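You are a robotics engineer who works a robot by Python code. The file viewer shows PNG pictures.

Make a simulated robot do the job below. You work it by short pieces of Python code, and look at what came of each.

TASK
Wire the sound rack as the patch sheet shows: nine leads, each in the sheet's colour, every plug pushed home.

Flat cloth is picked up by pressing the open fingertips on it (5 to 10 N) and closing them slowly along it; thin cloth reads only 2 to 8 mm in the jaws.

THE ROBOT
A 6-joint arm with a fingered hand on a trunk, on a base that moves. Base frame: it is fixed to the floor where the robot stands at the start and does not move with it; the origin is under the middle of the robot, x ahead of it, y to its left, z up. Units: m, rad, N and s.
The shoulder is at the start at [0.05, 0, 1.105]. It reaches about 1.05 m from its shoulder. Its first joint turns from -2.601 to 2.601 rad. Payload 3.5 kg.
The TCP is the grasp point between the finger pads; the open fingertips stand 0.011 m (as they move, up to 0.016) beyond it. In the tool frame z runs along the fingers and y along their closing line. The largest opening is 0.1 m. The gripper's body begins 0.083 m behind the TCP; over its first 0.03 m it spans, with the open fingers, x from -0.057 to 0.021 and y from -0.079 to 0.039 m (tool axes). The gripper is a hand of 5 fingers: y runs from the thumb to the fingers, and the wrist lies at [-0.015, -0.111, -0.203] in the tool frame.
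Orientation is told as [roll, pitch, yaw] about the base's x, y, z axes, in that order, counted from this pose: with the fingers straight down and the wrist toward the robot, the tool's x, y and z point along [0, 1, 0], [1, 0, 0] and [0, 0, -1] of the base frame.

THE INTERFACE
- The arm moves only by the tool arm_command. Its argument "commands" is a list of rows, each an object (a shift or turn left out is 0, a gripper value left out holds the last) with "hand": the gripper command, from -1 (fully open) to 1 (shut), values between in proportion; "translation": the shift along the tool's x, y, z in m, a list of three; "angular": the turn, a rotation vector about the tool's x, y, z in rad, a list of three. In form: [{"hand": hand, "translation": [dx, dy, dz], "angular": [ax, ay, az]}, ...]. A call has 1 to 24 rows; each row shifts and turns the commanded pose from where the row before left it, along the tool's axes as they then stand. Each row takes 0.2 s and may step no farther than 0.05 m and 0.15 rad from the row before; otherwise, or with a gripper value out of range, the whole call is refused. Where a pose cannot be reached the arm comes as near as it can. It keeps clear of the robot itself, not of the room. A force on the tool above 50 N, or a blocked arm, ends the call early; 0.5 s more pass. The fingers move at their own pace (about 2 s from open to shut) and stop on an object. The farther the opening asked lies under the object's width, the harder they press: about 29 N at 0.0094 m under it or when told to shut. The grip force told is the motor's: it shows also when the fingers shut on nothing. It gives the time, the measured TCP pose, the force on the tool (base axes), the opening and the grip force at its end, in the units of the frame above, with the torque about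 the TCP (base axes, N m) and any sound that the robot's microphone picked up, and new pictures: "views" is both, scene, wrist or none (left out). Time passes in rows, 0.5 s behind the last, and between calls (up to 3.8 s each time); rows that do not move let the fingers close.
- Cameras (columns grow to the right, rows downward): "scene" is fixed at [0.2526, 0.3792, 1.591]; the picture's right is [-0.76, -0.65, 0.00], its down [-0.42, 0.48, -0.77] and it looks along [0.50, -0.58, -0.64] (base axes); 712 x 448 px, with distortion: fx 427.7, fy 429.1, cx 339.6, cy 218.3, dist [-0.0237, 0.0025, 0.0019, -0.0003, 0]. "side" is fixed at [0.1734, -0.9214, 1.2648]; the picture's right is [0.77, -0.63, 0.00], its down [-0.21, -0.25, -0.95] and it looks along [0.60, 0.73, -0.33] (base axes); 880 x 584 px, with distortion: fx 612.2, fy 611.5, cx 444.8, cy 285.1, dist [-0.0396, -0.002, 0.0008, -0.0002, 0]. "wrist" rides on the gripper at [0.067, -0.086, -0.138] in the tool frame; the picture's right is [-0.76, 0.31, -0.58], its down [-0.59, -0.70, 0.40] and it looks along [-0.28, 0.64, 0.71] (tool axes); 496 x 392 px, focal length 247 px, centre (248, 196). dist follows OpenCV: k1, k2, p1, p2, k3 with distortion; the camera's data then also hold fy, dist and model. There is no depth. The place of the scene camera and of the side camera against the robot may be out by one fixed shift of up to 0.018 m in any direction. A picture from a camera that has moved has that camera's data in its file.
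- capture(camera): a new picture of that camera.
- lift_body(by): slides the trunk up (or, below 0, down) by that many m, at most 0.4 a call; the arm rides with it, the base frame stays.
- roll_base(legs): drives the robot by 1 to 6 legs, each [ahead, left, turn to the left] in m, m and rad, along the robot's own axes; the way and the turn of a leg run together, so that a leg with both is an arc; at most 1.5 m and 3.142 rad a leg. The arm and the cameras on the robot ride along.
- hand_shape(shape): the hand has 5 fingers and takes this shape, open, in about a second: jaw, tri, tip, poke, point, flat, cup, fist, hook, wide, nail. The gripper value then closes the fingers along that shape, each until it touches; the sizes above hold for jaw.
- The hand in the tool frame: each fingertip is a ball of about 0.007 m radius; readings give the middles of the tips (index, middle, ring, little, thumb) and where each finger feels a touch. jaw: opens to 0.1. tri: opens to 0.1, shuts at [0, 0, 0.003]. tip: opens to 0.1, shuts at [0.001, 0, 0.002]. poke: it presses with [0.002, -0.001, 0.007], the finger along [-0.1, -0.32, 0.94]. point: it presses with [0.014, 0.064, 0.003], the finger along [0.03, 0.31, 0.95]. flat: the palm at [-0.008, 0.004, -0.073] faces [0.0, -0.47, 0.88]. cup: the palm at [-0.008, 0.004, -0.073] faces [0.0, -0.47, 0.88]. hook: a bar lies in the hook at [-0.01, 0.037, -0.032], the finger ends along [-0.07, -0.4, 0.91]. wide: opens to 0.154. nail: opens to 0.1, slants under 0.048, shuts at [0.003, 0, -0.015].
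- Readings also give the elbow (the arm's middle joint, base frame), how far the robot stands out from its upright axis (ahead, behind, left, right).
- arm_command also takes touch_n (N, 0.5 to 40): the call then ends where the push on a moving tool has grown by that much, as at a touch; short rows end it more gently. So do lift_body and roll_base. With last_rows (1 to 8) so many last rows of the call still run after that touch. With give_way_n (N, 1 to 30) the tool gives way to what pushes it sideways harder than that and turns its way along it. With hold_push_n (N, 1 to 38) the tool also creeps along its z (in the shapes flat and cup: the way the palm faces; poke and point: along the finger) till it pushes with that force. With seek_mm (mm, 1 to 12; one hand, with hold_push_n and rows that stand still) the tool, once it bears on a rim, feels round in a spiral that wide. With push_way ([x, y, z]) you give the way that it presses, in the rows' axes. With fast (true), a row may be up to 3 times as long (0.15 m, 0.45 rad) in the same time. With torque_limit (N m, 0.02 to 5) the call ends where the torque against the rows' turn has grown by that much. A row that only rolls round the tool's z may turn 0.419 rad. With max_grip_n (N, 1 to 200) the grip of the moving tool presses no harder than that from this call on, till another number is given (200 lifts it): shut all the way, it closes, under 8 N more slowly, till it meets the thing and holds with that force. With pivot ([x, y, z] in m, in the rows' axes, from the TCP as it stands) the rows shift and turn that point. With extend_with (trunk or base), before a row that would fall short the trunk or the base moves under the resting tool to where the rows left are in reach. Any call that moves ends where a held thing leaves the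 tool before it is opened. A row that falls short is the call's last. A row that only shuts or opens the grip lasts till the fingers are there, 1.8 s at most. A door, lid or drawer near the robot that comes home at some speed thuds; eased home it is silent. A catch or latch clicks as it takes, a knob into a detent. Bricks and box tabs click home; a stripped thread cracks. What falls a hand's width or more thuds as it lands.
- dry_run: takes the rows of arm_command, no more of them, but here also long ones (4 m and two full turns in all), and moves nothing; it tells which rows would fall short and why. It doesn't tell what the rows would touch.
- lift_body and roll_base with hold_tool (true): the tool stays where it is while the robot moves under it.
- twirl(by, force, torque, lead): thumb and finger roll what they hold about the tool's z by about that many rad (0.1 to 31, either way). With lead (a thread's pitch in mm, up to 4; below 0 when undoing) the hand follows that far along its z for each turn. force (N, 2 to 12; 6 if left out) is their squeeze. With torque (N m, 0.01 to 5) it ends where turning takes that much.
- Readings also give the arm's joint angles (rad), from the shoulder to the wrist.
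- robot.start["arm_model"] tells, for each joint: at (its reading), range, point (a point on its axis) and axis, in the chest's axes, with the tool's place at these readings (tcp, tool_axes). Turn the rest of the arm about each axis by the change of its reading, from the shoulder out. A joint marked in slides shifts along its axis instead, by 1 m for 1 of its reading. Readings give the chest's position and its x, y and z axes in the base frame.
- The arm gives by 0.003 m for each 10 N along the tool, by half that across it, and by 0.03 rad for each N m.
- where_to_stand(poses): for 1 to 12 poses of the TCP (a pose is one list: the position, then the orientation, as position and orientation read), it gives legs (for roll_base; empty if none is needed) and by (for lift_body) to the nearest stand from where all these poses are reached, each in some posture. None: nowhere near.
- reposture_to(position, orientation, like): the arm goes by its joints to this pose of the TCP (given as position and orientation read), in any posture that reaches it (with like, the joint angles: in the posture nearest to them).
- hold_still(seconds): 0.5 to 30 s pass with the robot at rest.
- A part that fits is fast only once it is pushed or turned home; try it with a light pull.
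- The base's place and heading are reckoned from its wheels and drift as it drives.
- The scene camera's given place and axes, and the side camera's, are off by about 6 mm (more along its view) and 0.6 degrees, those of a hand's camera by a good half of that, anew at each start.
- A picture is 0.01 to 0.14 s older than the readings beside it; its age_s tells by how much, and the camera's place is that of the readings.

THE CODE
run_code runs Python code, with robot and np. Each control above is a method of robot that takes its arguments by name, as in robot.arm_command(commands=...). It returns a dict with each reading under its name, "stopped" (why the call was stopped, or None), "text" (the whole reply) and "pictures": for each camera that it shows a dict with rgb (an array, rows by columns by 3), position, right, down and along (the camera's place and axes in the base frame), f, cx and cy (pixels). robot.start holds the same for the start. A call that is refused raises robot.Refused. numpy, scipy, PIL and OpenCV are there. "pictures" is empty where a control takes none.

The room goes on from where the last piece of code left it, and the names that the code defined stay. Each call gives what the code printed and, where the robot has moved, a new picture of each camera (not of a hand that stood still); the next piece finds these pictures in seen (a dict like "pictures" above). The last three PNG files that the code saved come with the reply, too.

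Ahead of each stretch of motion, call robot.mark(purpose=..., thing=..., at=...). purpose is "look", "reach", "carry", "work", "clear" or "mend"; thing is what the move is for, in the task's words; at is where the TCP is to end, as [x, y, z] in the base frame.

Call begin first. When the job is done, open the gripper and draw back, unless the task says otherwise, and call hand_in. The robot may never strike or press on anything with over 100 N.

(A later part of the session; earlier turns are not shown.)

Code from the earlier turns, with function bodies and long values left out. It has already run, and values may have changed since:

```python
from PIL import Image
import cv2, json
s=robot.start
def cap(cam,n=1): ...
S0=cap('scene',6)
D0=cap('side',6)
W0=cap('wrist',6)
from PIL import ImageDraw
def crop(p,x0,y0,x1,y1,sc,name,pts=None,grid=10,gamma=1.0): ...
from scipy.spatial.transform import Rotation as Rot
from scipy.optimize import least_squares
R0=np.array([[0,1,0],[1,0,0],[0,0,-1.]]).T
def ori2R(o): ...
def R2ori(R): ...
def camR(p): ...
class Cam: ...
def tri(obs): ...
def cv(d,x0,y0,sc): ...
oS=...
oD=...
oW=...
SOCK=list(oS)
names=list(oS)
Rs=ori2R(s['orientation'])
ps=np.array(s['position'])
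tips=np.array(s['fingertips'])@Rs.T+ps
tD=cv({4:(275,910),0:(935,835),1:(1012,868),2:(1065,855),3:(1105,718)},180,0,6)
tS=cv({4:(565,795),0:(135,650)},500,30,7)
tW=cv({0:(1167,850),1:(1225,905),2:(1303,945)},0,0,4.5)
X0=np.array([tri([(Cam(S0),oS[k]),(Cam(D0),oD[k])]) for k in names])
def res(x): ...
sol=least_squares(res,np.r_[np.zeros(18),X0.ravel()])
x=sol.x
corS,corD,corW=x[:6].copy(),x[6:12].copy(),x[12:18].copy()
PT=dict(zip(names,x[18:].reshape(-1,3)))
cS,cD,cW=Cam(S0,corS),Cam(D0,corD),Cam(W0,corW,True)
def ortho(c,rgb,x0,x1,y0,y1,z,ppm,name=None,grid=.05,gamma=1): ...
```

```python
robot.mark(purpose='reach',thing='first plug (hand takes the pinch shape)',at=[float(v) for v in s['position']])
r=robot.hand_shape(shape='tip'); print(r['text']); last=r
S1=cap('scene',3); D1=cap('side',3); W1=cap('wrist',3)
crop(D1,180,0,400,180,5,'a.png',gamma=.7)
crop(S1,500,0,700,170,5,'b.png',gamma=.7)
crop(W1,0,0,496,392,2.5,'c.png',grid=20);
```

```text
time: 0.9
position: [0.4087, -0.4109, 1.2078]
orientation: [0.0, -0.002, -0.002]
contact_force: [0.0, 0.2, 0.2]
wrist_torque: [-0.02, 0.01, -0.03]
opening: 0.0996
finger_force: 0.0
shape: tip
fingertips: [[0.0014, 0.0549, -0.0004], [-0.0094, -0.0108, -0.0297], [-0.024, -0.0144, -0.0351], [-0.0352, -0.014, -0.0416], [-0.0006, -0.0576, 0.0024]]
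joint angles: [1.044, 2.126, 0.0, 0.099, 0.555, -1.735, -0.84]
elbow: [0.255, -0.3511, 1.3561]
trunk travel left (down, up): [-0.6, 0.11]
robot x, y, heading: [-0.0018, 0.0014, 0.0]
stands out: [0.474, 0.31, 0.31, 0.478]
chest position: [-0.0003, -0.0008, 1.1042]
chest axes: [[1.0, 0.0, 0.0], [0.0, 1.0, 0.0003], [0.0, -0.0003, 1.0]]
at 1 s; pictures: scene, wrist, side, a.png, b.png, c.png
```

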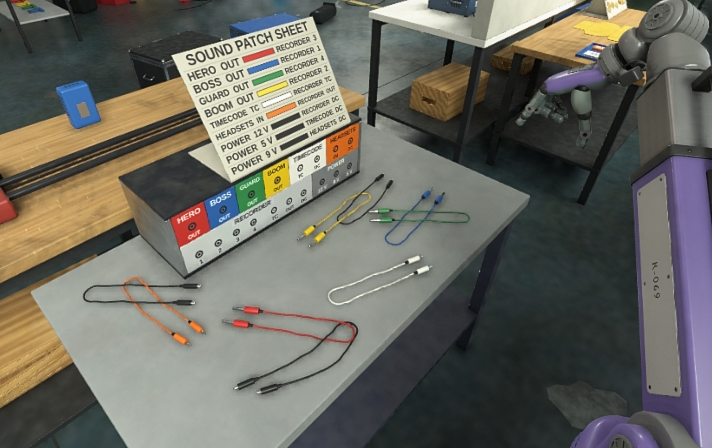

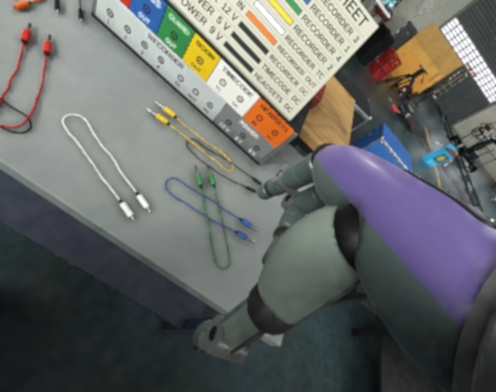

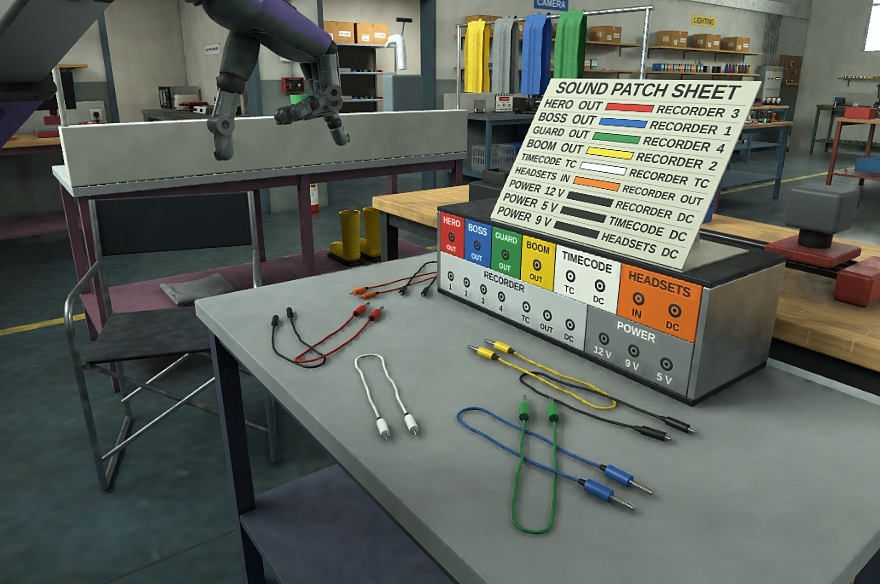

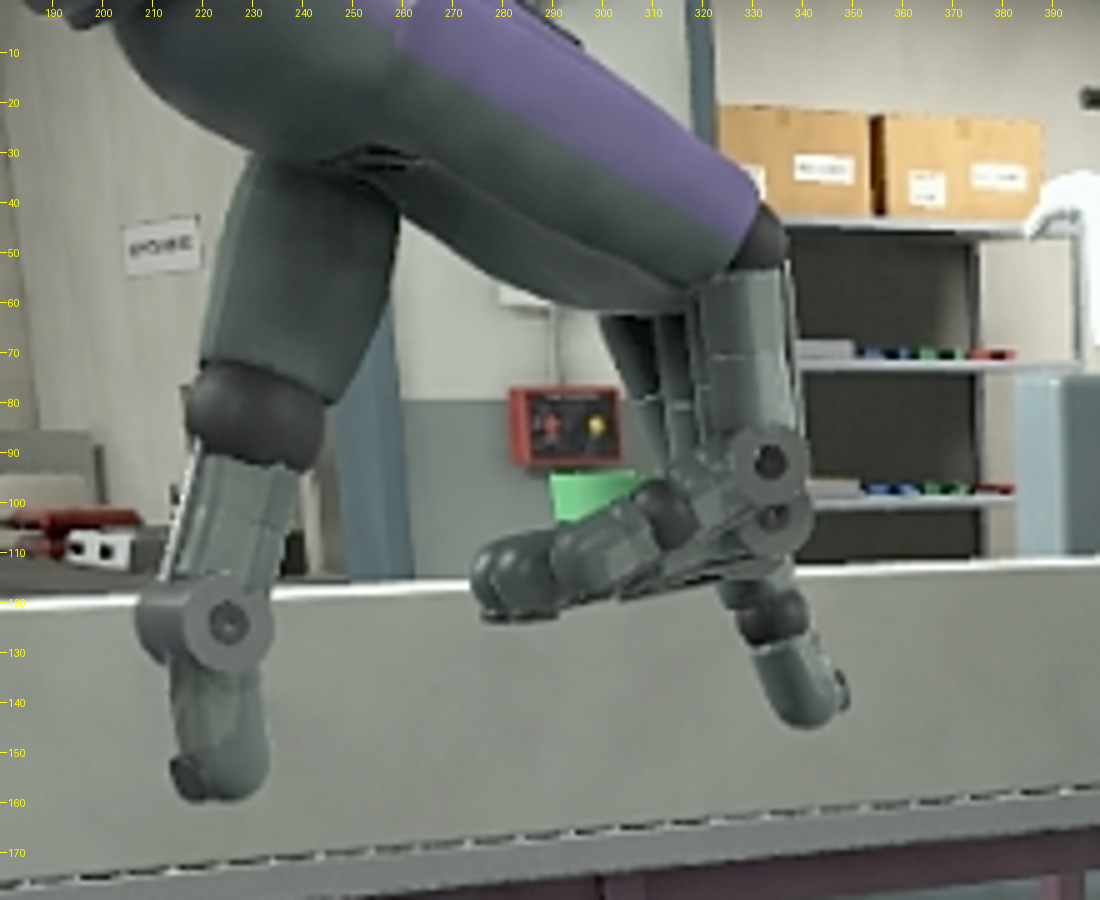

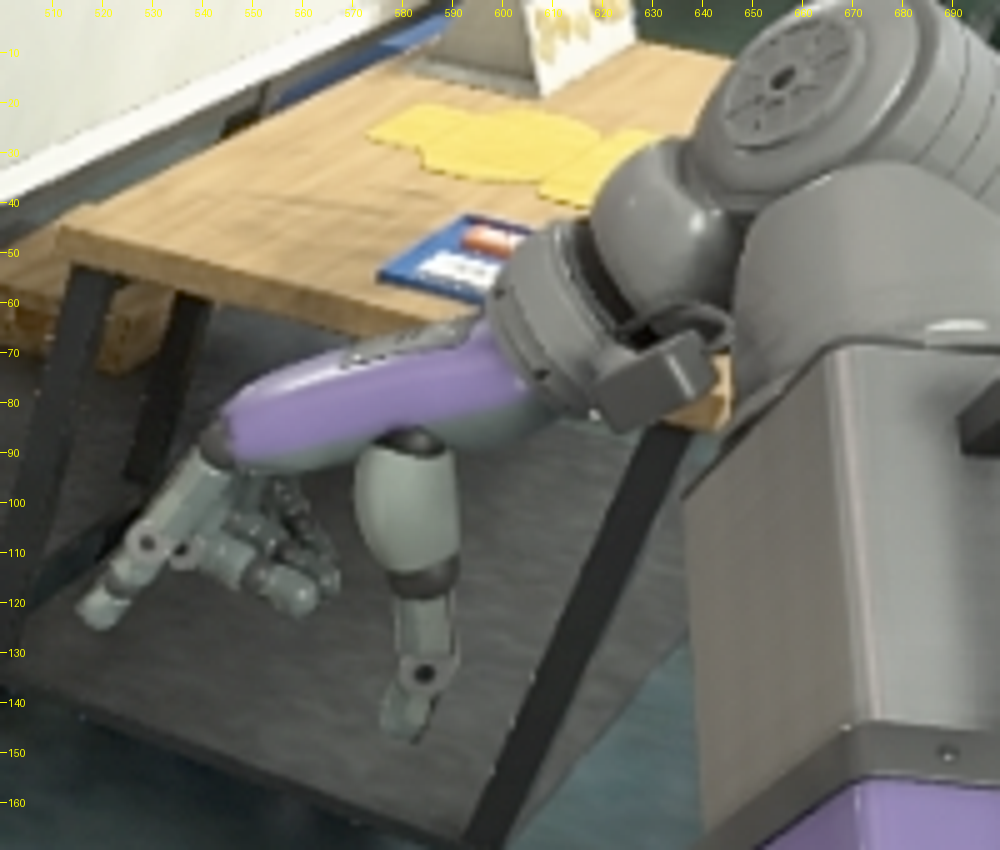

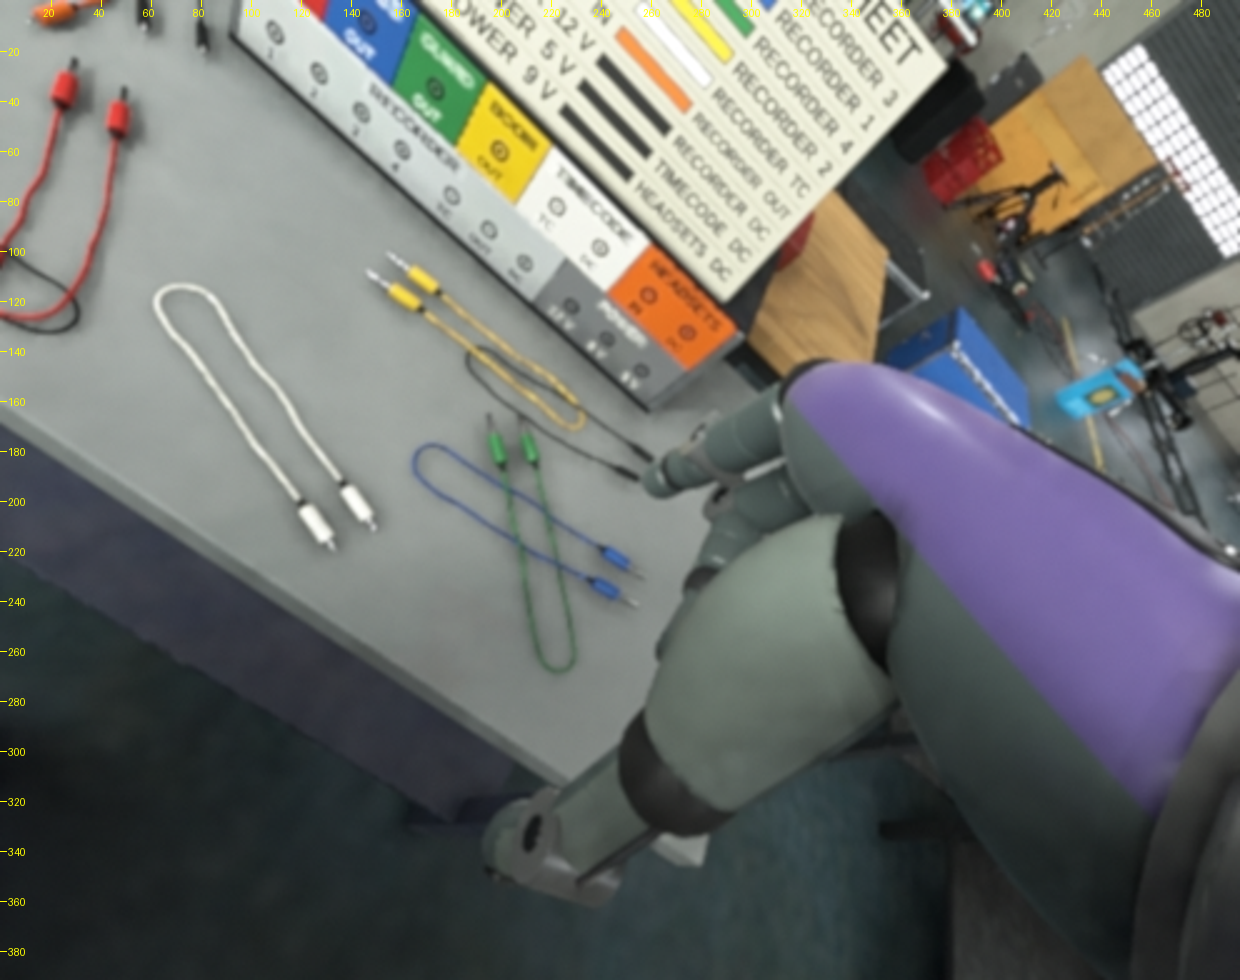

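```python
AM=s['arm_model']; q_at=np.array(AM['at']); QR=np.array(AM['range']); AP=np.array(AM['point']); AX=np.array(AM['axis'])
for i in range(7):
    if np.linalg.norm(AX[i])>0: AX[i]/=np.linalg.norm(AX[i])
TA=np.array(AM['tool_axes']).T; u,_,vt=np.linalg.svd(TA); TA=u@vt; TP=np.array(AM['tcp'])
def fk(q):
    R=np.eye(3);t=np.zeros(3)
    for i in range(7):
        d=q[i]-q_at[i]
        if i==2: continue
        if AM['slides'][i]: t=t+R@AX[i]*d
        else:
            Ri=Rot.from_rotvec(AX[i]*d).as_matrix(); t=t+R@(AP[i]-Ri@AP[i]); R=R@Ri
    return R@TP+t,R@TA
WT=TA.T@(AP[5]-TP); SH=np.array([.0499,.0004,.0003]); L0=np.linalg.norm(AP[5]-SH)-q_at[3]
FA=TA.T@AX[6]
def wrap(a): return (a+np.pi)%(2*np.pi)-np.pi
def sang(a,b,n):
    a=a-n*(a@n);b=b-n*(b@n); return np.arctan2(np.cross(a,b)@n,a@b)
def ik(p,R,chest,Rc=np.eye(3),sign=-1):
    p=Rc.T@(np.array(p)-chest);R=Rc.T@R
    w=p+R@WT-SH;L=np.linalg.norm(w);q=np.zeros(7)
    q[0]=-np.arctan2(w[1],w[0]);q[1]=np.pi/2+np.arcsin(w[2]/L);q[3]=L-L0
    Rb=Rot.from_rotvec(AX[0]*(q[0]-q_at[0])).as_matrix()@Rot.from_rotvec(AX[1]*(q[1]-q_at[1])).as_matrix()
    f=Rb.T@R@FA; b=AX[4]
    q[5]=sign*np.arccos(np.clip(f@b,-1,1))
    f0=Rot.from_rotvec(AX[5]*(q[5]-q_at[5])).apply(AX[6])
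    q[4]=wrap(q_at[4]+sang(f0,f,b))
    R2=Rb@Rot.from_rotvec(AX[4]*(q[4]-q_at[4])).as_matrix()@Rot.from_rotvec(AX[5]*(q[5]-q_at[5])).as_matrix()
    q[6]=wrap(q_at[6]+sang(TA[:,0],R2.T@R[:,0],AX[6]))
    return q
print(WT,L0,FA,ik(ps,Rs,np.array(s['chest position'])))
def margin(q):
    m=np.minimum(q-QR[:,0],QR[:,1]-q); m[2]=9; m[3]*=5; return m.min(),int(m.argmin())
def graspR(d,th,mode='P',roll=0):
    d=np.array(d,float);d/=np.linalg.norm(d); up=np.array([0,0,1.]);up=up-d*(up@d);up/=np.linalg.norm(up)
    up=Rot.from_rotvec(d*roll).apply(up)
    z=d*np.sin(th)-up*np.cos(th); x=d*np.cos(th)+up*np.sin(th)
    if mode=='N': x=-x
    return np.array([x,np.cross(z,x),z]).T
SP=np.array([PT[k] for k in SOCK]); a,b=np.polyfit(SP[:,1],SP[:,0],1); NIN=np.array([1,-a,0]);NIN/=np.linalg.norm(NIN);print('in',NIN,np.std(SP@NIN))
DIR=dict(o1=(-1,-.08),o2=(-1,-.15),r1=(.82,.57),r2=(.82,.57),A1=(-.77,-.64),A2=(-.77,-.64),B1=(.38,.92),B2=(.5,.87),y1=(0,1),y2=(-.03,1),C1=(.05,-1),C2=(.22,-1),g1=(.7,.7),g2=(.7,.7),b1=(.08,-1),b2=(.08,-1),w1=(-.4,-.92),w2=(-.4,-.92))
rad=np.radians
for ch in ([.14,-.05,1.2],[.14,-.15,1.2],[.14,-.15,1.1],[.14,-.25,1.2]):
    ch=np.array(ch);print(ch)
    out=[]
    for k in ['HERO','R1','HDC','P5']:
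        for m,th in(('P',40),('N',50)):
            q=ik(PT[k]-NIN*.02,graspR(NIN,rad(th),m),ch);out.append(f'{k}{m} {margin(q)[0]:.2f}/{margin(q)[1]} {q[4:].round(1)}')
    print('; '.join(out));out=[]
    for k in DIR:
        if k[1]=='2' and k[0] not in 'Aw':continue
        for m,th in(('P',40),('N',50)):
            q=ik(PT[k],graspR([*DIR[k],0],rad(th),m),ch);out.append(f'{k}{m} {margin(q)[0]:.2f}/{margin(q)[1]} {q[4:].round(1)}')
    print('; '.join(out))
```

```text
[-0.015  -0.1112 -0.2029] 0.4799670162048094 [-0.      0.6018  0.7986] [ 1.0438  2.127   0.      0.0994  0.5562 -1.7341 -0.8373]
in [ 0.9989 -0.0466  0.    ] 0.00016888937964260137
[ 0.14 -0.05  1.2 ]
HEROP 0.56/6 [-0.9 -1.2  2.4]; HERON 0.63/6 [ 1.  -0.8 -2.4]; R1P 0.45/6 [-1.  -1.1  2.6]; R1N 0.46/6 [ 1.1 -0.7 -2.5]; HDCP 0.54/3 [-0.6 -0.6  1.7]; HDCN -0.05/3 [ 1.  -1.4 -2.8]; P5P 0.45/3 [-0.7 -0.5  1.8]; P5N -0.13/3 [ 1.1 -1.4 -2.8]
o1P -0.18/3 [ 0.7 -1.9 -1.3]; o1N -0.39/3 [-0.5 -2.2  1.5]; r1P 0.07/3 [-1.1 -0.4  2.3]; r1N -0.03/6 [ 1.1 -1.3 -3. ]; A1P -0.87/3 [ 0.3 -2.2 -1.8]; A1N -0.45/3 [-0.9 -1.8  1. ]; A2P -0.76/3 [ 0.4 -2.2 -1.8]; A2N -0.39/3 [-0.9 -1.9  1. ]; B1P -0.31/3 [-1.1 -0.1  2.1]; B1N -0.07/6 [ 1.  -1.6  3.1]; y1P 0.55/3 [ 1.  -1.1 -0.7]; y1N -0.42/3 [ 0.4 -2.2  2.5]; C1P -0.51/3 [-0.8 -1.7  3. ]; C1N 0.40/3 [-0.6 -0.2 -0.4]; g1P 0.51/1 [ 1.  -0.7 -0.4]; g1N -0.11/3 [ 0.7 -2.   2.9]; b1P 0.09/6 [-0.9 -1.6  2.9]; b1N 0.50/1 [ 0.4 -0.1 -1.5]; w1P 0.07/5 [-0.5 -1.9 -2.8]; w1N -0.13/3 [-1.4 -0.8  0.8]; w2P 0.08/5 [-0.5 -1.9 -2.8]; w2N -0.29/3 [-1.4 -0.8  0.9]
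[ 0.14 -0.15  1.2 ]
HEROP 0.48/6 [-0.9 -1.3  2.5]; HERON 0.72/1 [ 0.9 -0.7 -2.2]; R1P 0.38/6 [-1.  -1.2  2.6]; R1N 0.58/6 [ 1.1 -0.6 -2.4]; HDCP 0.74/1 [-0.7 -0.7  1.9]; HDCN 0.27/3 [ 1.1 -1.3 -2.7]; P5P 0.61/1 [-0.8 -0.6  2. ]; P5N 0.18/3 [ 1.1 -1.3 -2.8]
o1P -0.27/3 [ 0.8 -1.8 -1.2]; o1N -0.60/3 [-0.4 -2.3  1.6]; r1P 0.23/3 [-1.1 -0.6  2.5]; r1N 0.05/6 [ 1.1 -1.2 -3. ]; A1P -0.97/3 [ 0.4 -2.1 -1.7]; A1N -0.65/3 [-0.9 -1.9  1. ]; A2P -0.88/3 [ 0.4 -2.1 -1.6]; A2N -0.62/3 [-0.8 -1.9  1.1]; B1P -0.11/3 [-1.1 -0.3  2.3]; B1N -0.11/6 [ 1.  -1.4 -3.1]; y1P 0.53/1 [ 1.  -1.  -0.7]; y1N -0.26/3 [ 0.5 -2.2  2.6]; C1P -0.33/3 [-0.8 -1.8  3. ]; C1N 0.53/1 [-0.9 -0.3 -0. ]; g1P 0.42/3 [ 1.  -0.5 -0.4]; g1N 0.07/6 [ 0.8 -1.9  2.9]; b1P -0.00/6 [-0.8 -1.6  3. ]; b1N 0.42/3 [-0.7 -0.1 -0.4]; w1P 0.01/5 [-0.4 -2.  -2.7]; w1N -0.19/3 [-1.3 -1.   0.9]; w2P 0.03/5 [-0.4 -2.  -2.6]; w2N -0.34/3 [-1.3 -1.   0.9]
[ 0.14 -0.15  1.1 ]
HEROP 0.54/3 [-0.9 -1.4  2.4]; HERON 0.73/3 [ 0.8 -0.8 -2.1]; R1P 0.50/6 [-0.9 -1.3  2.5]; R1N 0.74/1 [ 0.9 -0.7 -2.2]; HDCP 0.80/3 [-0.6 -0.8  1.7]; HDCN 0.31/3 [ 1.  -1.4 -2.6]; P5P 0.75/1 [-0.7 -0.7  1.9]; P5N 0.28/3 [ 1.  -1.3 -2.7]
o1P -0.15/3 [ 0.8 -1.9 -1.1]; o1N -0.49/3 [-0.4 -2.4  1.5]; r1P 0.03/3 [-0.9 -0.7  2.2]; r1N 0.20/6 [ 1.1 -1.2 -2.8]; A1P -0.87/3 [ 0.4 -2.2 -1.6]; A1N -0.55/3 [-0.9 -2.   0.9]; A2P -0.78/3 [ 0.5 -2.2 -1.6]; A2N -0.51/3 [-0.9 -2.   1. ]; B1P -0.33/3 [-0.7 -0.4  1.8]; B1N 0.03/6 [ 1.  -1.5 -3. ]; y1P 0.68/1 [ 0.9 -1.  -0.5]; y1N -0.27/5 [ 0.6 -2.3  2.7]; C1P -0.22/3 [-0.8 -1.8  3. ]; C1N 0.68/1 [-0.7 -0.4 -0.3]; g1P 0.24/3 [ 0.8 -0.6 -0.1]; g1N -0.03/6 [ 0.8 -2.   3. ]; b1P 0.10/6 [-0.8 -1.7  2.9]; b1N 0.24/3 [-0.3 -0.3 -0.8]; w1P -0.13/5 [-0.4 -2.1 -2.7]; w1N -0.43/3 [-1.2 -1.1  0.6]; w2P -0.12/5 [-0.4 -2.1 -2.7]; w2N -0.59/3 [-1.2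 -1.1  0.7]
[ 0.14 -0.25  1.2 ]
HEROP 0.25/3 [-0.9 -1.4  2.6]; HERON 0.73/1 [ 0.8 -0.5 -2. ]; R1P 0.16/3 [-0.9 -1.3  2.7]; R1N 0.60/1 [ 1.  -0.5 -2.2]; HDCP 0.73/1 [-0.8 -0.8  2. ]; HDCN 0.34/6 [ 1.1 -1.2 -2.7]; P5P 0.60/1 [-0.9 -0.7  2.2]; P5N 0.22/6 [ 1.1 -1.2 -2.8]
o1P -0.41/3 [ 0.8 -1.7 -1.1]; o1N -0.85/3 [-0.3 -2.3  1.7]; r1P 0.46/3 [-1.1 -0.8  2.5]; r1N 0.13/6 [ 1.2 -1.  -2.9]; A1P -1.12/3 [ 0.5 -2.1 -1.6]; A1N -0.90/3 [-0.8 -2.   1.1]; A2P -1.05/3 [ 0.5 -2.1 -1.5]; A2N -0.88/3 [-0.8 -2.   1.1]; B1P 0.18/3 [-1.1 -0.4  2.3]; B1N -0.01/6 [ 1.1 -1.3 -3. ]; y1P 0.51/1 [ 1.  -0.8 -0.6]; y1N -0.15/3 [ 0.6 -2.1  2.8]; C1P -0.20/3 [-0.7 -1.8  3.1]; C1N 0.51/1 [-1.1 -0.4  0.2]; g1P 0.18/3 [ 1.  -0.4 -0.3]; g1N 0.01/6 [ 0.8 -1.8  3. ]; b1P -0.10/6 [-0.8 -1.7  3.1]; b1N 0.19/3 [-1.3 -0.2  0.4]; w1P -0.03/5 [-0.3 -2.  -2.5]; w1N -0.13/3 [-1.2 -1.2  0.9]; w2P -0.02/5 [-0.2 -2.  -2.5]; w2N -0.26/3 [-1.1 -1.2  1. ]
at 1 s; pictures: none, as the robot has not moved
```

```python
from scipy.spatial.transform import Slerp
PIN=np.array([.001,0,.003])      # pinch point in the tool frame
ZT=0.802
ST=dict(p=np.array(last['position']),R=ori2R(last['orientation']),h=-1.,r=last)
def hcmd(op): return float(np.clip(1-op/.05,-1,1))
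def pose(r=None):
    r=r or ST['r']; return np.array(r['position']),ori2R(r['orientation'])
def chest(r=None):
    r=r or ST['r']; return np.array(r['chest position']),np.array(r['chest axes']).T
def make_path(wps,v=.045,w=.135,blend=.04,acc=.34,vend=None,start=None):
    """wps: list of (p,R); returns poses, one a row, with rounded corners and eased ends"""
    p0,Rr=start or (ST['p'],ST['R'])
    P=[p0]+[np.array(a[0],float) for a in wps]; Rs_=[Rr]+[a[1] for a in wps]
    seg=[max(np.linalg.norm(P[i+1]-P[i])/v,Rot.from_matrix(Rs_[i].T@Rs_[i+1]).magnitude()/w,1e-3) for i in range(len(P)-1)]
    T=np.r_[0,np.cumsum(seg)]; sl=Slerp(T,Rot.from_matrix(Rs_)); P=np.array(P)
    def lin(t): return np.array([np.interp(t,T,P[:,j]) for j in range(3)]),sl(np.clip(t,0,T[-1]))
    def at(t):
        for i in range(1,len(T)-1):
            b=min(blend/v,seg[i-1]/2,seg[i]/2)
            if abs(t-T[i])<b:
                u=(t-T[i]+b)/(2*b); (pa,ra),(pb,rb),(pc,rc)=lin(T[i]-b),lin(T[i]),lin(T[i]+b)
                pp=(1-u)**2*pa+2*u*(1-u)*pb+u*u*pc
                rv=(1-u)**2*(rb.inv()*ra).as_rotvec()+u*u*(rb.inv()*rc).as_rotvec()
                return pp,(rb*Rot.from_rotvec(rv)).as_matrix()
        pp,rr=lin(t); return pp,rr.as_matrix()
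    n=1
    while True:
        sp=np.minimum(1,np.minimum((np.arange(n)+1)*acc,(n-np.arange(n))*acc))
        if sp.sum()>=T[-1]: break
        n+=1
    ts=np.cumsum(sp)/sp.sum()*T[-1]
    return [at(t) for t in ts]
def to_rows(poses,hand=None,start=None):
    p,R=start or (ST['p'],ST['R']); rows=[]
    for i,(pn,Rn) in enumerate(poses):
        row=dict(translation=[float(a) for a in R.T@(pn-p)],angular=[float(a) for a in Rot.from_matrix(R.T@Rn).as_rotvec()])
        h=hand[i] if isinstance(hand,(list,np.ndarray)) else hand
        if h is not None: row['hand']=float(h)
        rows.append(row); p,R=pn,Rn
    return rows
def check(poses,verbose=True):
    c,Rc=chest(); sg=np.sign(ST['r']['joint angles'][5])
    Q=np.array([ik(p,R,c,Rc,sg) for p,R in poses]); m=[margin(q) for q in Q]; i=int(np.argmin([a[0] for a in m]))
    dq=np.abs(np.diff(np.vstack([ST['r']['joint angles'],Q]),axis=0)).max(0)
    if verbose: print(len(poses),'rows; least margin',np.round(m[i][0],3),'joint',m[i][1],'row',i,'max step',dq.round(2),'end',Q[-1].round(2))
    return m[i][0]
LOG=[]
def brief(r):
    p,R=pose(r)
    print('t',r['time'],'stop:',r['stopped'],'| p',p,'err mm',((p-ST['p'])*1e3).round(1),'rot',Rot.from_matrix(ST['R'].T@R).as_rotvec().round(3),'F',r['contact_force'],'T',r['wrist_torque'],'open',r['opening'],'grip',r['finger_force'])
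    known=('time','position','orientation','contact_force','wrist_torque','opening','finger_force','shape','fingertips','joint angles','elbow','trunk travel','robot x','stands out','chest')
    for l in r['text'].split('\n'):
        if not l.startswith(known): print('   ',l)
def run(poses,hand=None,**kw):
    rows=to_rows(poses,hand); n=len(rows); k=-(-n//24); cuts=[round(i*n/k) for i in range(k+1)]
    for a,b in zip(cuts[:-1],cuts[1:]):
        r=robot.arm_command(commands=rows[a:b],**kw); ST['r']=r; ST['p'],ST['R']=poses[b-1]; LOG.append(r)
        brief(r)
        if r['stopped']:
            ST['p'],ST['R']=pose(r); break
    return r
def mark(purpose,thing,at): robot.mark(purpose=purpose,thing=thing,at=[round(float(v),4) for v in at])
def tcp_for(pinch,R): return np.array(pinch)-R@PIN
d=np.array([.82,.57,0]);d/=np.linalg.norm(d)
Rg=graspR(d,rad(40)); pg=tcp_for(PT['r1']-d*.002,Rg)
path=make_path([(pg+[0,0,.055],Rg)])
check(path)
print(robot.dry_run(commands=to_rows(path)[:24])['text'])
```

```text
18 rows; least margin -0.129 joint 3 row 9 max step [0.08 0.06 0.   0.02 0.13 0.1  0.22] end [-0.1   1.41  0.    0.08 -0.52 -0.59  1.61]
would fall short: row 7, 8, 9, 10, 11, 12, 13, 14, 15, 16, 17, 18 (row 7: joint 3 at its end (1 is at the shoulder); short by 0.042 m and 0.07 rad; another posture of the arm reaches the last pose; with extend_with the robot looks for a place from which the rows are in reach)
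fingertips at the last pose, as now bent (base frame): [[0.813, -0.001, 0.866], [0.753, 0.038, 0.883], [0.739, 0.033, 0.877], [0.729, 0.025, 0.875], [0.749, 0.093, 0.863]]
at 1 s; pictures: scene, wrist, side
```

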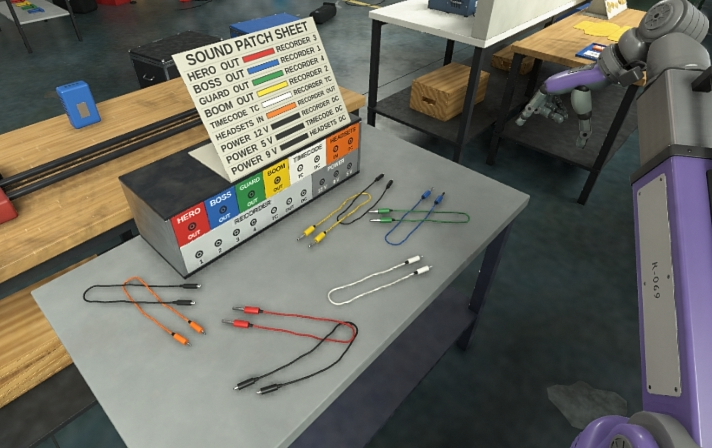

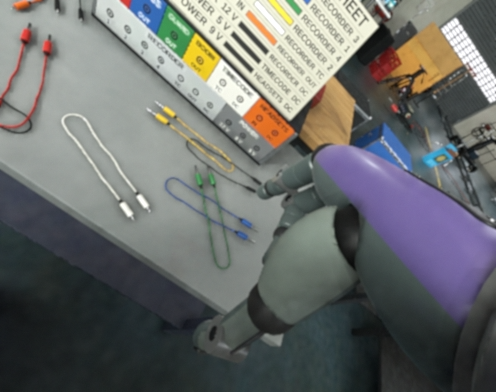

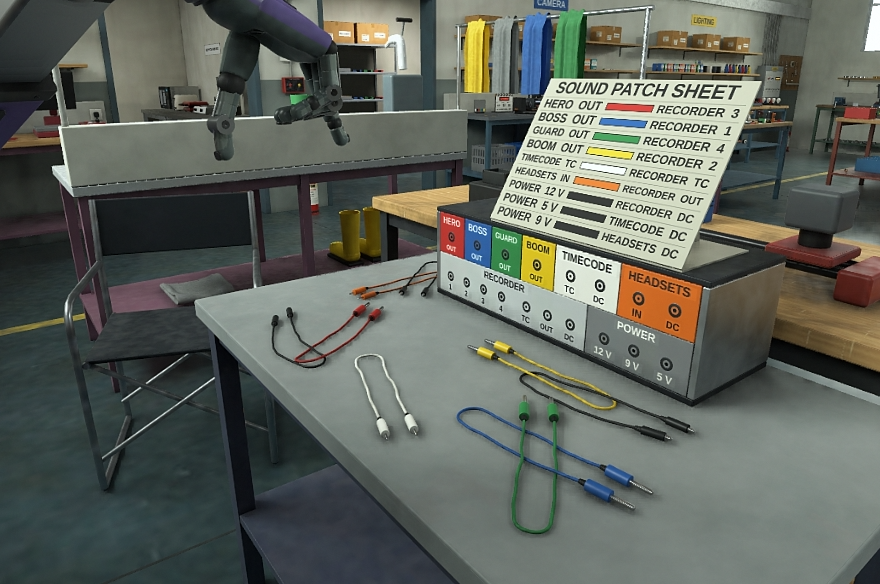

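```python
for a,b in(((172,55),(550,78)),((312,17),(761,81)),((231,182),(490,218)),((350,121),(681,270)),((165,219),(437.5,207.5)),((359.5,120),(711,285))):
    print(tri([(cS,a),(cD,b)]))
print('rack back corner',cS.onz((118.5,177),.99), 'table edge',cS.onz((327,400),ZT),cS.onz((529,196),ZT))
RX=np.array([-NIN[1],NIN[0],0])   # along the rack, to the left
FACE=float(np.mean(SP@NIN))
HS=np.array([[0,.021,.002,.008],[0,-.021,.003,.008],[.002,.033,-.035,.010],[.008,.028,-.08,.013],[0,-.035,-.02,.011],[.004,-.045,-.055,.014],[.004,-.04,-.085,.019],
 [-.0094,-.0108,-.0297,.008],[-.024,-.0144,-.0351,.008],[-.0352,-.014,-.0416,.008],[-.042,.028,-.049,.009],[-.027,.03,-.038,.009],[-.044,.02,-.08,.014],
 [-.04,-.02,-.10,.02],[0,-.02,-.10,.022],[-.015,-.06,-.135,.042],[.07,-.092,-.145,.024],[-.015,-.111,-.203,.055]])
def clear(p,R):
    C=HS[:,:3]@R.T+p; r=HS[:,3]
    c,_=chest(); w=C[-1]; sh=c+SH; u=(sh-w)/np.linalg.norm(sh-w)
    C=np.vstack([C,w+u*.07,w+u*.15]); r=np.r_[r,.07,.075]
    tab=C[:,2]-r-ZT
    a=C@NIN-FACE; b=C@RX-PT['HERO']@RX; z=C[:,2]
    dv=np.stack([np.maximum(np.maximum(-a,a-.22),0),np.maximum(np.maximum(b-.056,-.60-b),0),np.maximum(z-.995,0)],1)
    rack=np.linalg.norm(dv,axis=1)-r
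    t=np.clip(((a-.015)*.47+(z-.995)*.88),0,.30)
    dv=np.stack([a-.015-.47*t,np.maximum(np.maximum(b+.14,-.545-b),0),z-.995-.88*t],1)
    rack=np.minimum(rack,np.linalg.norm(dv,axis=1)-r)
    return tab,rack
def check(poses,verbose=True):
    c,Rc=chest(); sg=np.sign(ST['r']['joint angles'][5])
    Q=np.array([ik(p,R,c,Rc,sg) for p,R in poses]); m=[margin(q) for q in Q]; i=int(np.argmin([a[0] for a in m]))
    dq=np.abs(np.diff(np.vstack([ST['r']['joint angles'],Q]),axis=0)).max(0)
    cl=np.array([clear(p,R) for p,R in poses]); it=np.unravel_index(cl[:,0,2:].argmin(),cl[:,0,2:].shape); ir=np.unravel_index(cl[:,1].argmin(),cl[:,1].shape)
    if verbose: print(len(poses),'rows; margin %.3f (joint %d, row %d)'%(m[i][0],m[i][1],i),'max step',dq.round(2),'end',Q[-1].round(2),'| table %.3f'%cl[:,0,2:].min(),(int(it[0]),int(it[1])+2),'rack %.3f'%cl[:,1].min(),tuple(int(v) for v in ir))
    return m[i][0],cl[:,0,2:].min(),cl[:,1].min()
Rm=Slerp([0,1],Rot.from_matrix([ST['R'],Rg]))(.5).as_matrix()
path=make_path([([.70,-.25,1.02],Rm),(pg+[0,0,.055],Rg)],blend=.2)
check(path)
print(robot.dry_run(commands=to_rows(path)[:24])['text'])
```

```text
[ 1.1229 -0.0916  1.2646]
[ 1.1044 -0.5107  1.263 ]
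[ 0.9759 -0.0848  1.0026]
[ 0.9575 -0.5032  1.0034]
[0.9841 0.0883 0.9945]
[ 0.9586 -0.5491  0.9907]
rack back corner [1.217  0.0743 0.99  ] table edge [0.5191 0.0868 0.802 ] [ 0.4816 -0.7958  0.802 ]
19 rows; margin 0.276 (joint 3, row 13) max step [0.08 0.05 0.   0.01 0.15 0.09 0.25] end [-0.1   1.41  0.    0.08 -0.52 -0.59  1.61] | table 0.066 (18, 9) rack 0.176 (18, 0)
every row is in reach
fingertips at the last pose, as now bent (base frame): [[0.813, -0.001, 0.866], [0.753, 0.038, 0.883], [0.739, 0.033, 0.877], [0.729, 0.024, 0.875], [0.749, 0.092, 0.863]]
at 1 s; pictures: scene, wrist, side
```

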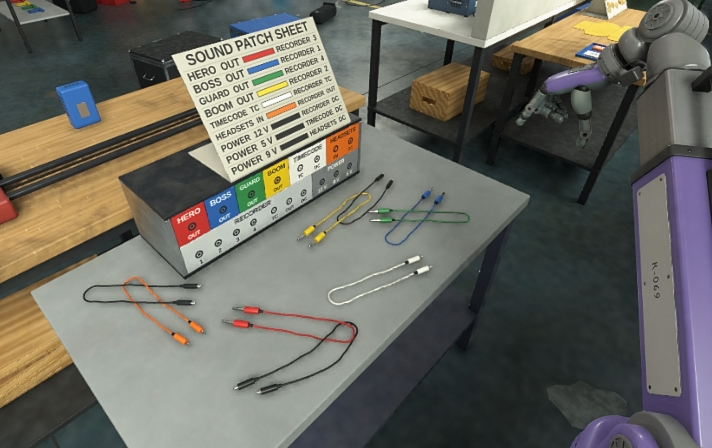

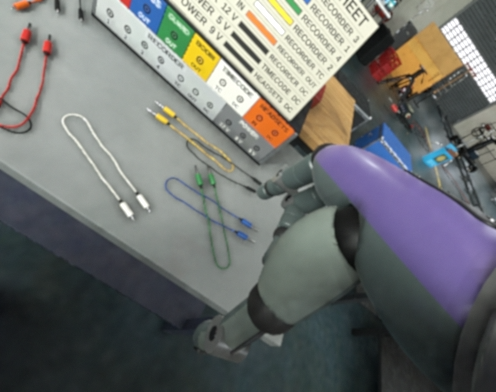

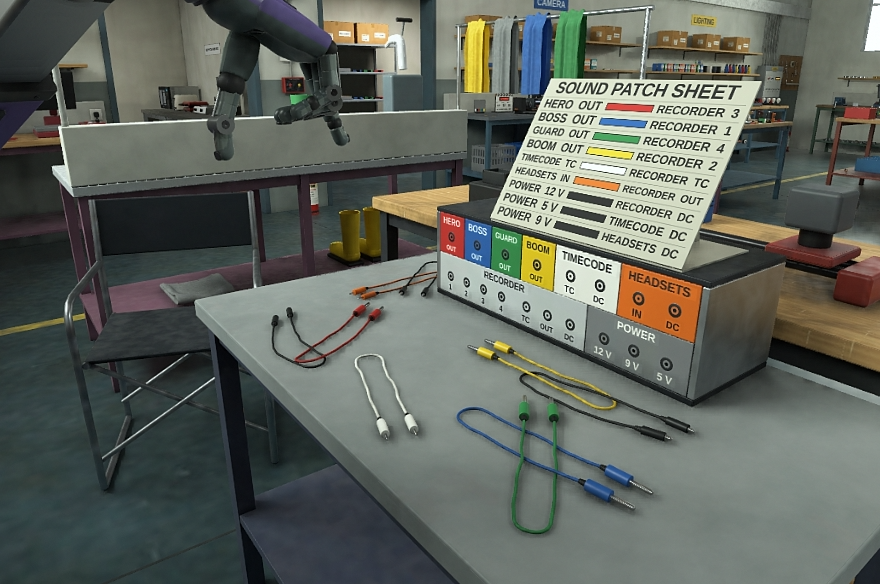

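```python
VIEWS=[dict(r=s,W=W0,S=S0,D=D0,stand=0)]; STAND=0
def look(n=3,keep=True):
    global W,S,D
    W=cap('wrist',n);S=cap('scene',n);D=cap('side',n)
    if keep: VIEWS.append(dict(r=ST['r'],W=W,S=S,D=D,stand=STAND))
mark('reach','red lead, first plug',path[-1][0])
r=run(path,hcmd(.028))
print(r['text'])
look()
crop(W,0,0,496,392,3,'a.png',grid=20);
```

```text
t 5.8 stop: None | p [0.7793 0.0425 0.8658] err mm [-3.3 -0.6 -0.5] rot [-0.001 -0.    -0.001] F [0.9, -0.6, -0.1] T [0.02, 0.02, -0.03] open 0.0253 grip 0.0
    joints allow a turn about the tool's z of: [2.094, -0.349]
time: 5.8
position: [0.7793, 0.0425, 0.8658]
orientation: [0.698, -0.001, -0.963]
contact_force: [0.9, -0.6, -0.1]
wrist_torque: [0.02, 0.02, -0.03]
opening: 0.0253
finger_force: 0.0
shape: tip
fingertips: [[0.0, 0.0211, 0.0041], [-0.0091, -0.011, -0.0322], [-0.0238, -0.0157, -0.041], [-0.0336, -0.0165, -0.0494], [-0.0004, -0.0219, 0.0029]]
joint angles: [-0.096, 1.405, 0.0, 0.08, -0.518, -0.586, 1.613]
elbow: [0.5031, 0.0412, 1.0291]
joints allow a turn about the tool's z of: [2.094, -0.349]
trunk travel left (down, up): [-0.6, 0.11]
robot x, y, heading: [-0.0018, 0.0014, 0.0]
stands out: [0.806, 0.31, 0.31, 0.31]
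chest position: [0.0001, -0.0004, 1.1046]
chest axes: [[1.0, 0.0, -0.0008], [0.0, 1.0, -0.0008], [0.0008, 0.0008, 1.0]]
at 6 s; pictures: scene, wrist, side, a.png
```

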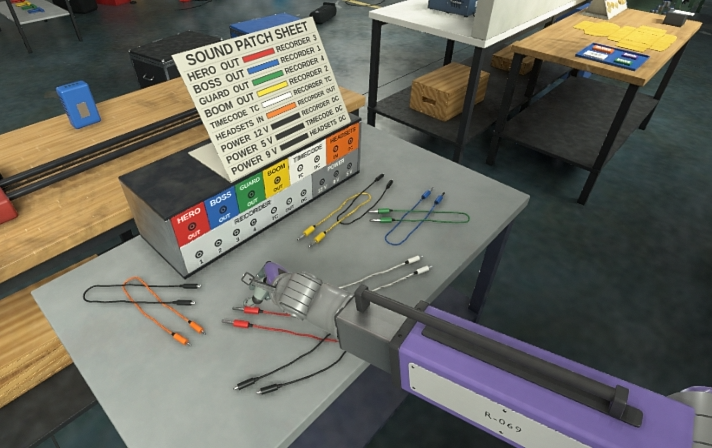

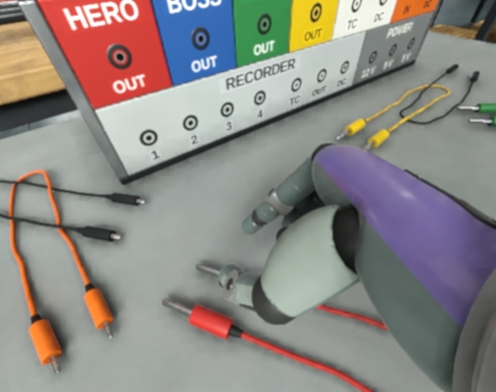

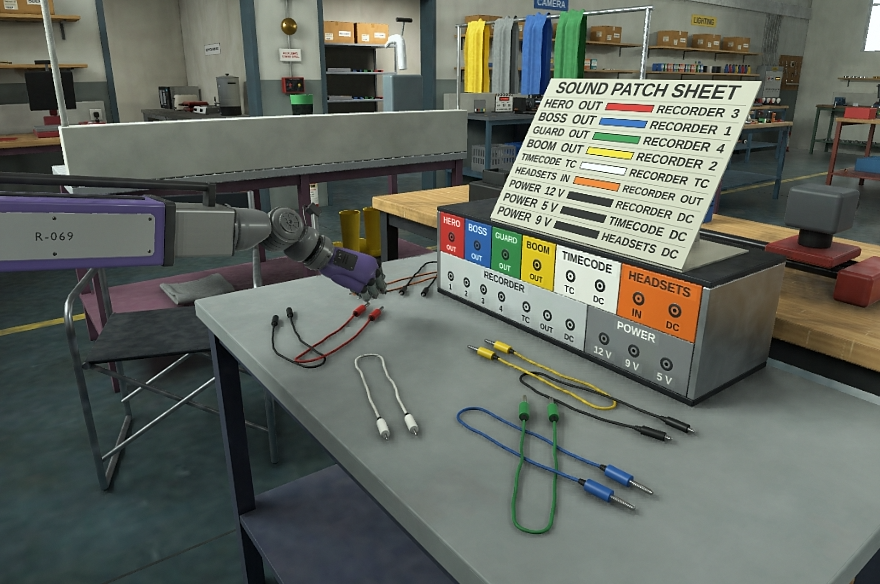

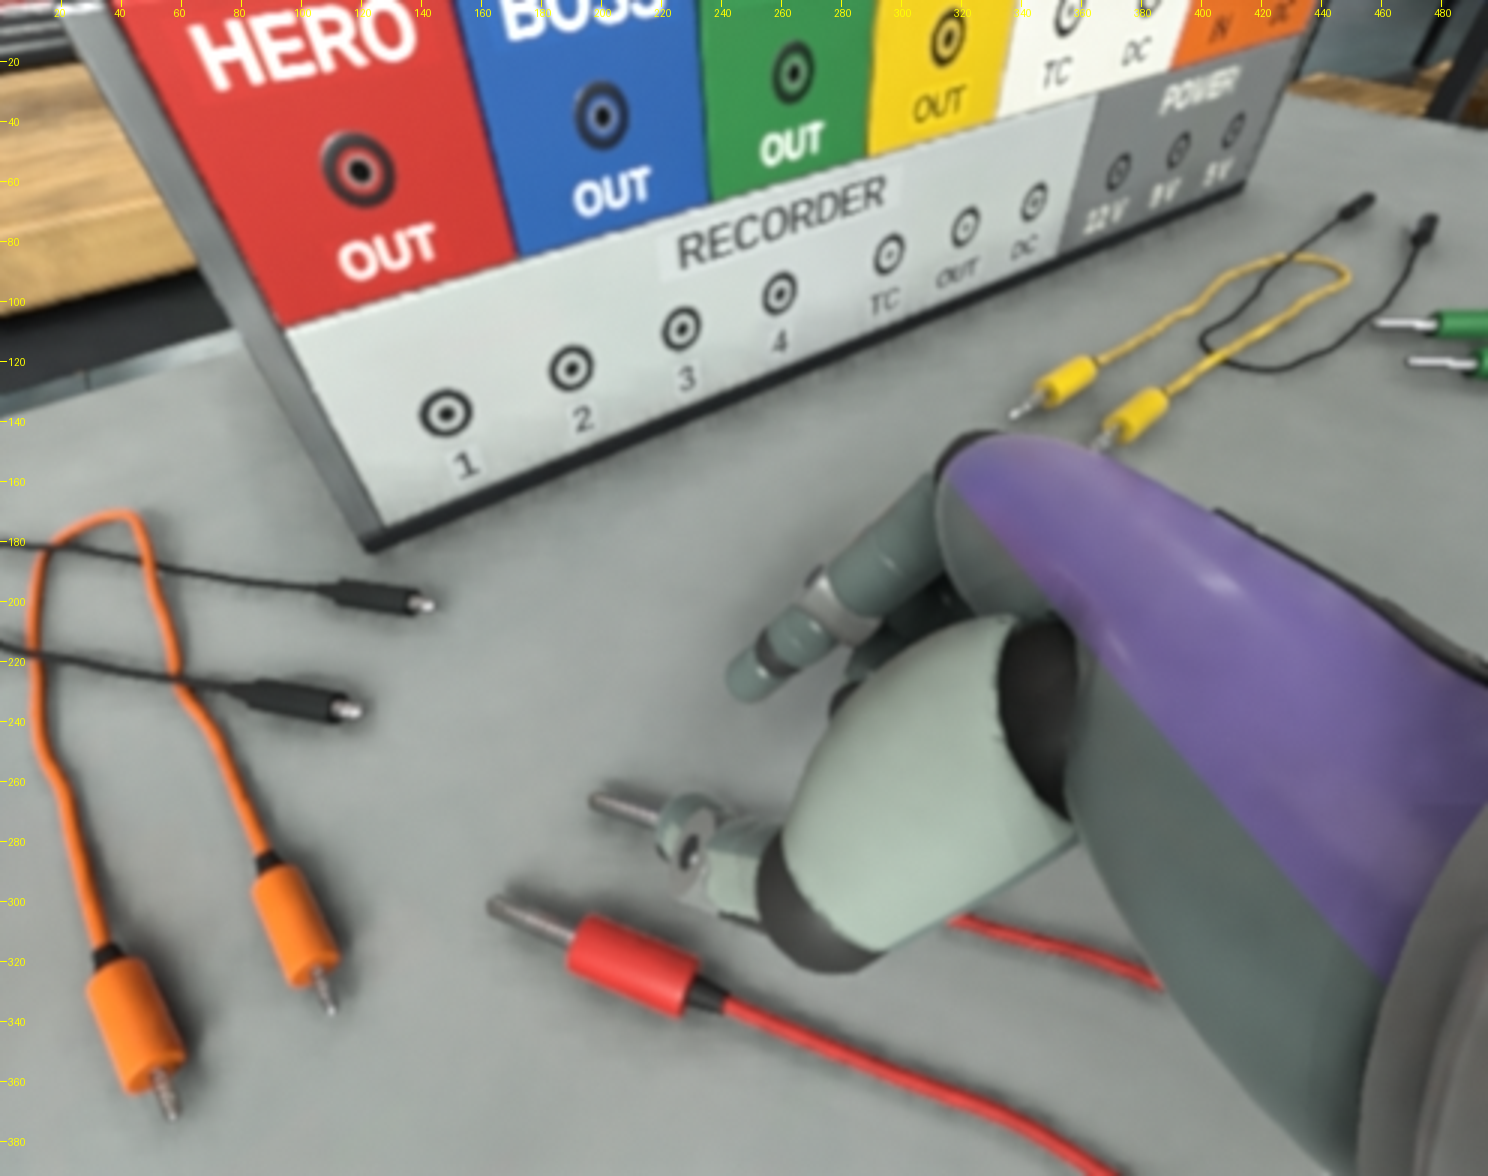

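```python
UP=np.array([0,0,1.])
def patch(c,img,P,half=.02,ppm=4000):
    n=int(2*half*ppm); a=(np.arange(n)-(n-1)/2)/ppm
    G=P[None,None]-a[None,:,None]*RX-a[:,None,None]*UP
    uv=c.proj(G).astype(np.float32)
    ok=(uv[...,0].min()>0)and(uv[...,1].min()>0)and(uv[...,0].max()<img.shape[1]-1)and(uv[...,1].max()<img.shape[0]-1) and (P-c.t)@c.R[:,2]>.03
    return cv2.remap(img,uv[...,0],uv[...,1],cv2.INTER_CUBIC),ok
def wcam(Wp): return Cam(Wp,corW,True)
cW=wcam(W)
tiles=[patch(cW,W['rgb'],PT[k],.025)[0] for k in ['HERO','BOSS','GUARD','R1','R2','R3']]
tiles2=[patch(cD,D0['rgb'],PT[k],.025)[0] for k in ['HERO','TTC','HDC','R1','RTC','P5']]
Image.fromarray(np.vstack([np.hstack(tiles),np.hstack(tiles2)])).save('a.png')
for V in VIEWS:
    p,R=pose(V['r']); print(R.T@(V['W']['position']-p),Rot.from_matrix(R.T@camR(V['W'])).as_rotvec())
```

```text
[ 0.0648 -0.0865 -0.1382] [-0.6547  0.7933  2.4209]
[ 0.0675 -0.0867 -0.1375] [-0.6599  0.7939  2.4223]
at 6 s; pictures: a.png
```

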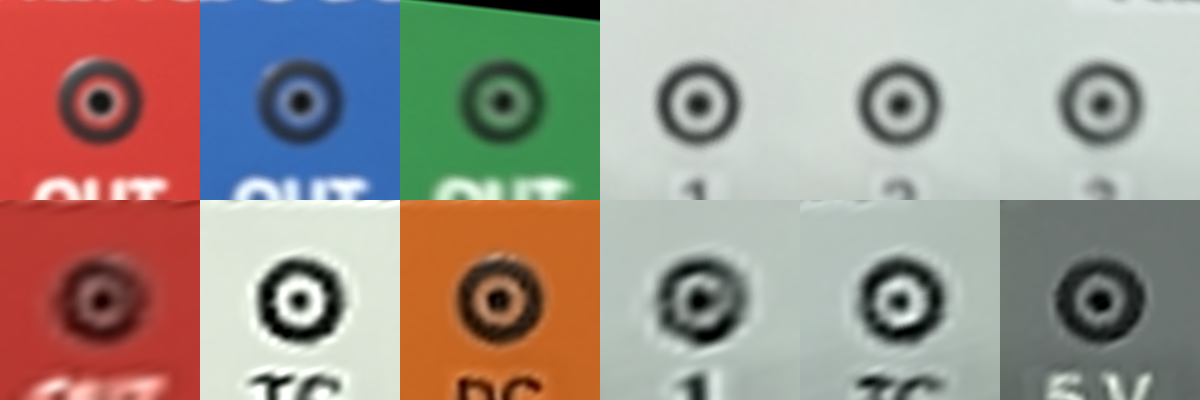

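```python
from scipy import ndimage as ndi
def ringtpl(ppm=4000,half=.0125,blur=.0012):
    n=int(2*half*ppm)+1;a=(np.arange(n)-(n-1)/2)/ppm;r=np.hypot(*np.meshgrid(a,a))
    t=1.-((r>.007)&(r<.0107))-.8*(r<.0028)
    return cv2.GaussianBlur(t.astype(np.float32),(0,0),blur*ppm)
TPL=ringtpl()
def find_ring(c,img,k,search=.008):
    P=PT[k]; half=.0125+search
    pa,ok=patch(c,img,P,half)
    if not ok: return None
    g=pa.astype(np.float32).max(2)
    m=cv2.matchTemplate(g,TPL,cv2.TM_CCOEFF_NORMED); i,j=np.unravel_index(m.argmax(),m.shape)
    if i in(0,m.shape[0]-1) or j in(0,m.shape[1]-1): return None
    di=.5*(m[i-1,j]-m[i+1,j])/(m[i-1,j]-2*m[i,j]+m[i+1,j]);dj=.5*(m[i,j-1]-m[i,j+1])/(m[i,j-1]-2*m[i,j]+m[i,j+1])
    o=(TPL.shape[0]-1)/2-(g.shape[0]-1)/2
    Q=P-(j+dj+o)/4000*RX-(i+di+o)/4000*UP
    return c.proj(Q),float(m[i,j]),Q-P
def rings(c,img,search=.008,thr=.72,skip=()):
    o={}
    for k in SOCK:
        if k in skip: continue
        f=find_ring(c,img,k,search)
        if f and f[1]>thr: o[k]=f
    return o
for nm,c,im in(('S',cS,S0['f32']),('D',cD,D0['f32']),('W0',wcam(W0),W0['f32']),('W',wcam(W),W['f32'])):
    o=rings(c,im,thr=.3);print(nm,' '.join(f'{k}:{v[1]:.2f}({v[2]@RX*1e3:.1f},{v[2][2]*1e3:.1f})' for k,v in o.items()))
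for V in VIEWS:
    c,Rc=chest(V['r']);p,R=fk(np.array(V['r']['joint angles']));print(Rc@p+c,V['r']['position'])
print(robot.capture(camera='wrist').keys())
crop(W,150,200,300,350,8,'a.png');
```

```text
S HERO:0.84(-0.6,-0.5) BOSS:0.83(-0.2,-0.5) GUARD:0.87(-0.1,-0.3) BOOM:0.82(-0.3,-0.6) TTC:0.88(-0.9,-0.8) TDC:0.85(-0.2,-1.0) HIN:0.81(0.2,-0.4) HDC:0.80(-0.1,-0.6) R1:0.89(-0.1,-0.5) R2:0.89(-0.2,-0.4) R3:0.88(-0.2,-0.4) R4:0.84(-0.2,-0.3) RTC:0.88(-0.4,-0.8) ROUT:0.89(-0.6,-0.6) RDC:0.87(-0.5,-1.2) P12:0.83(-0.6,-0.8) P9:0.78(-0.7,-1.0) P5:0.80(-0.2,-0.7)
D HERO:0.84(-0.4,-0.4) BOSS:0.83(-0.0,-0.3) GUARD:0.90(-0.2,-0.4) BOOM:0.92(0.2,-0.2) TTC:0.97(-0.1,-0.3) TDC:0.95(0.3,-0.2) HIN:0.96(-0.2,-0.1) HDC:0.95(0.1,-0.2) R1:0.89(-0.2,-0.2) R2:0.90(-0.1,-0.2) R3:0.93(-0.5,-0.1) R4:0.93(-0.3,-0.2) RTC:0.96(-0.3,-0.3) ROUT:0.97(-0.1,-0.3) RDC:0.96(0.1,-0.4) P12:0.95(0.1,-0.5) P9:0.93(-0.2,-0.4) P5:0.94(-0.1,-0.2)
W0 GUARD:0.72(-0.5,-0.1) BOOM:0.76(-0.5,0.0) TTC:0.83(-0.8,0.0) TDC:0.73(-0.3,0.2) HIN:0.74(-1.0,0.2) HDC:0.63(-0.6,0.2) R2:0.69(-0.4,-0.2) R3:0.65(-0.5,-0.1) R4:0.63(-0.6,0.2) RTC:0.79(-0.7,-0.1) ROUT:0.79(-0.5,-0.1) RDC:0.64(-0.7,-0.4) P12:0.67(-0.7,-0.7) P9:0.61(-0.6,-0.5) P5:0.67(-0.7,0.1)
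W HERO:0.92(-0.2,-0.7) BOSS:0.93(-0.3,-0.7) R1:0.95(0.3,-1.1) R2:0.94(0.0,-1.2) R3:0.94(-0.4,-1.1) R4:0.93(-0.8,-1.2) RTC:0.94(-1.7,-1.4) ROUT:0.91(-2.0,-1.5) RDC:0.85(-2.8,-1.7) P12:0.83(-3.1,-1.6) P9:0.79(-3.4,-1.6) P5:0.73(-3.6,-1.5)
[ 0.4082 -0.4108  1.2067] [0.4087, -0.4109, 1.2077]
[0.7795 0.0422 0.8661] [0.7793, 0.0425, 0.8658]
dict_keys(['stopped', 'text', 'taken', 'pictures'])
at 6 s; pictures: a.png
```

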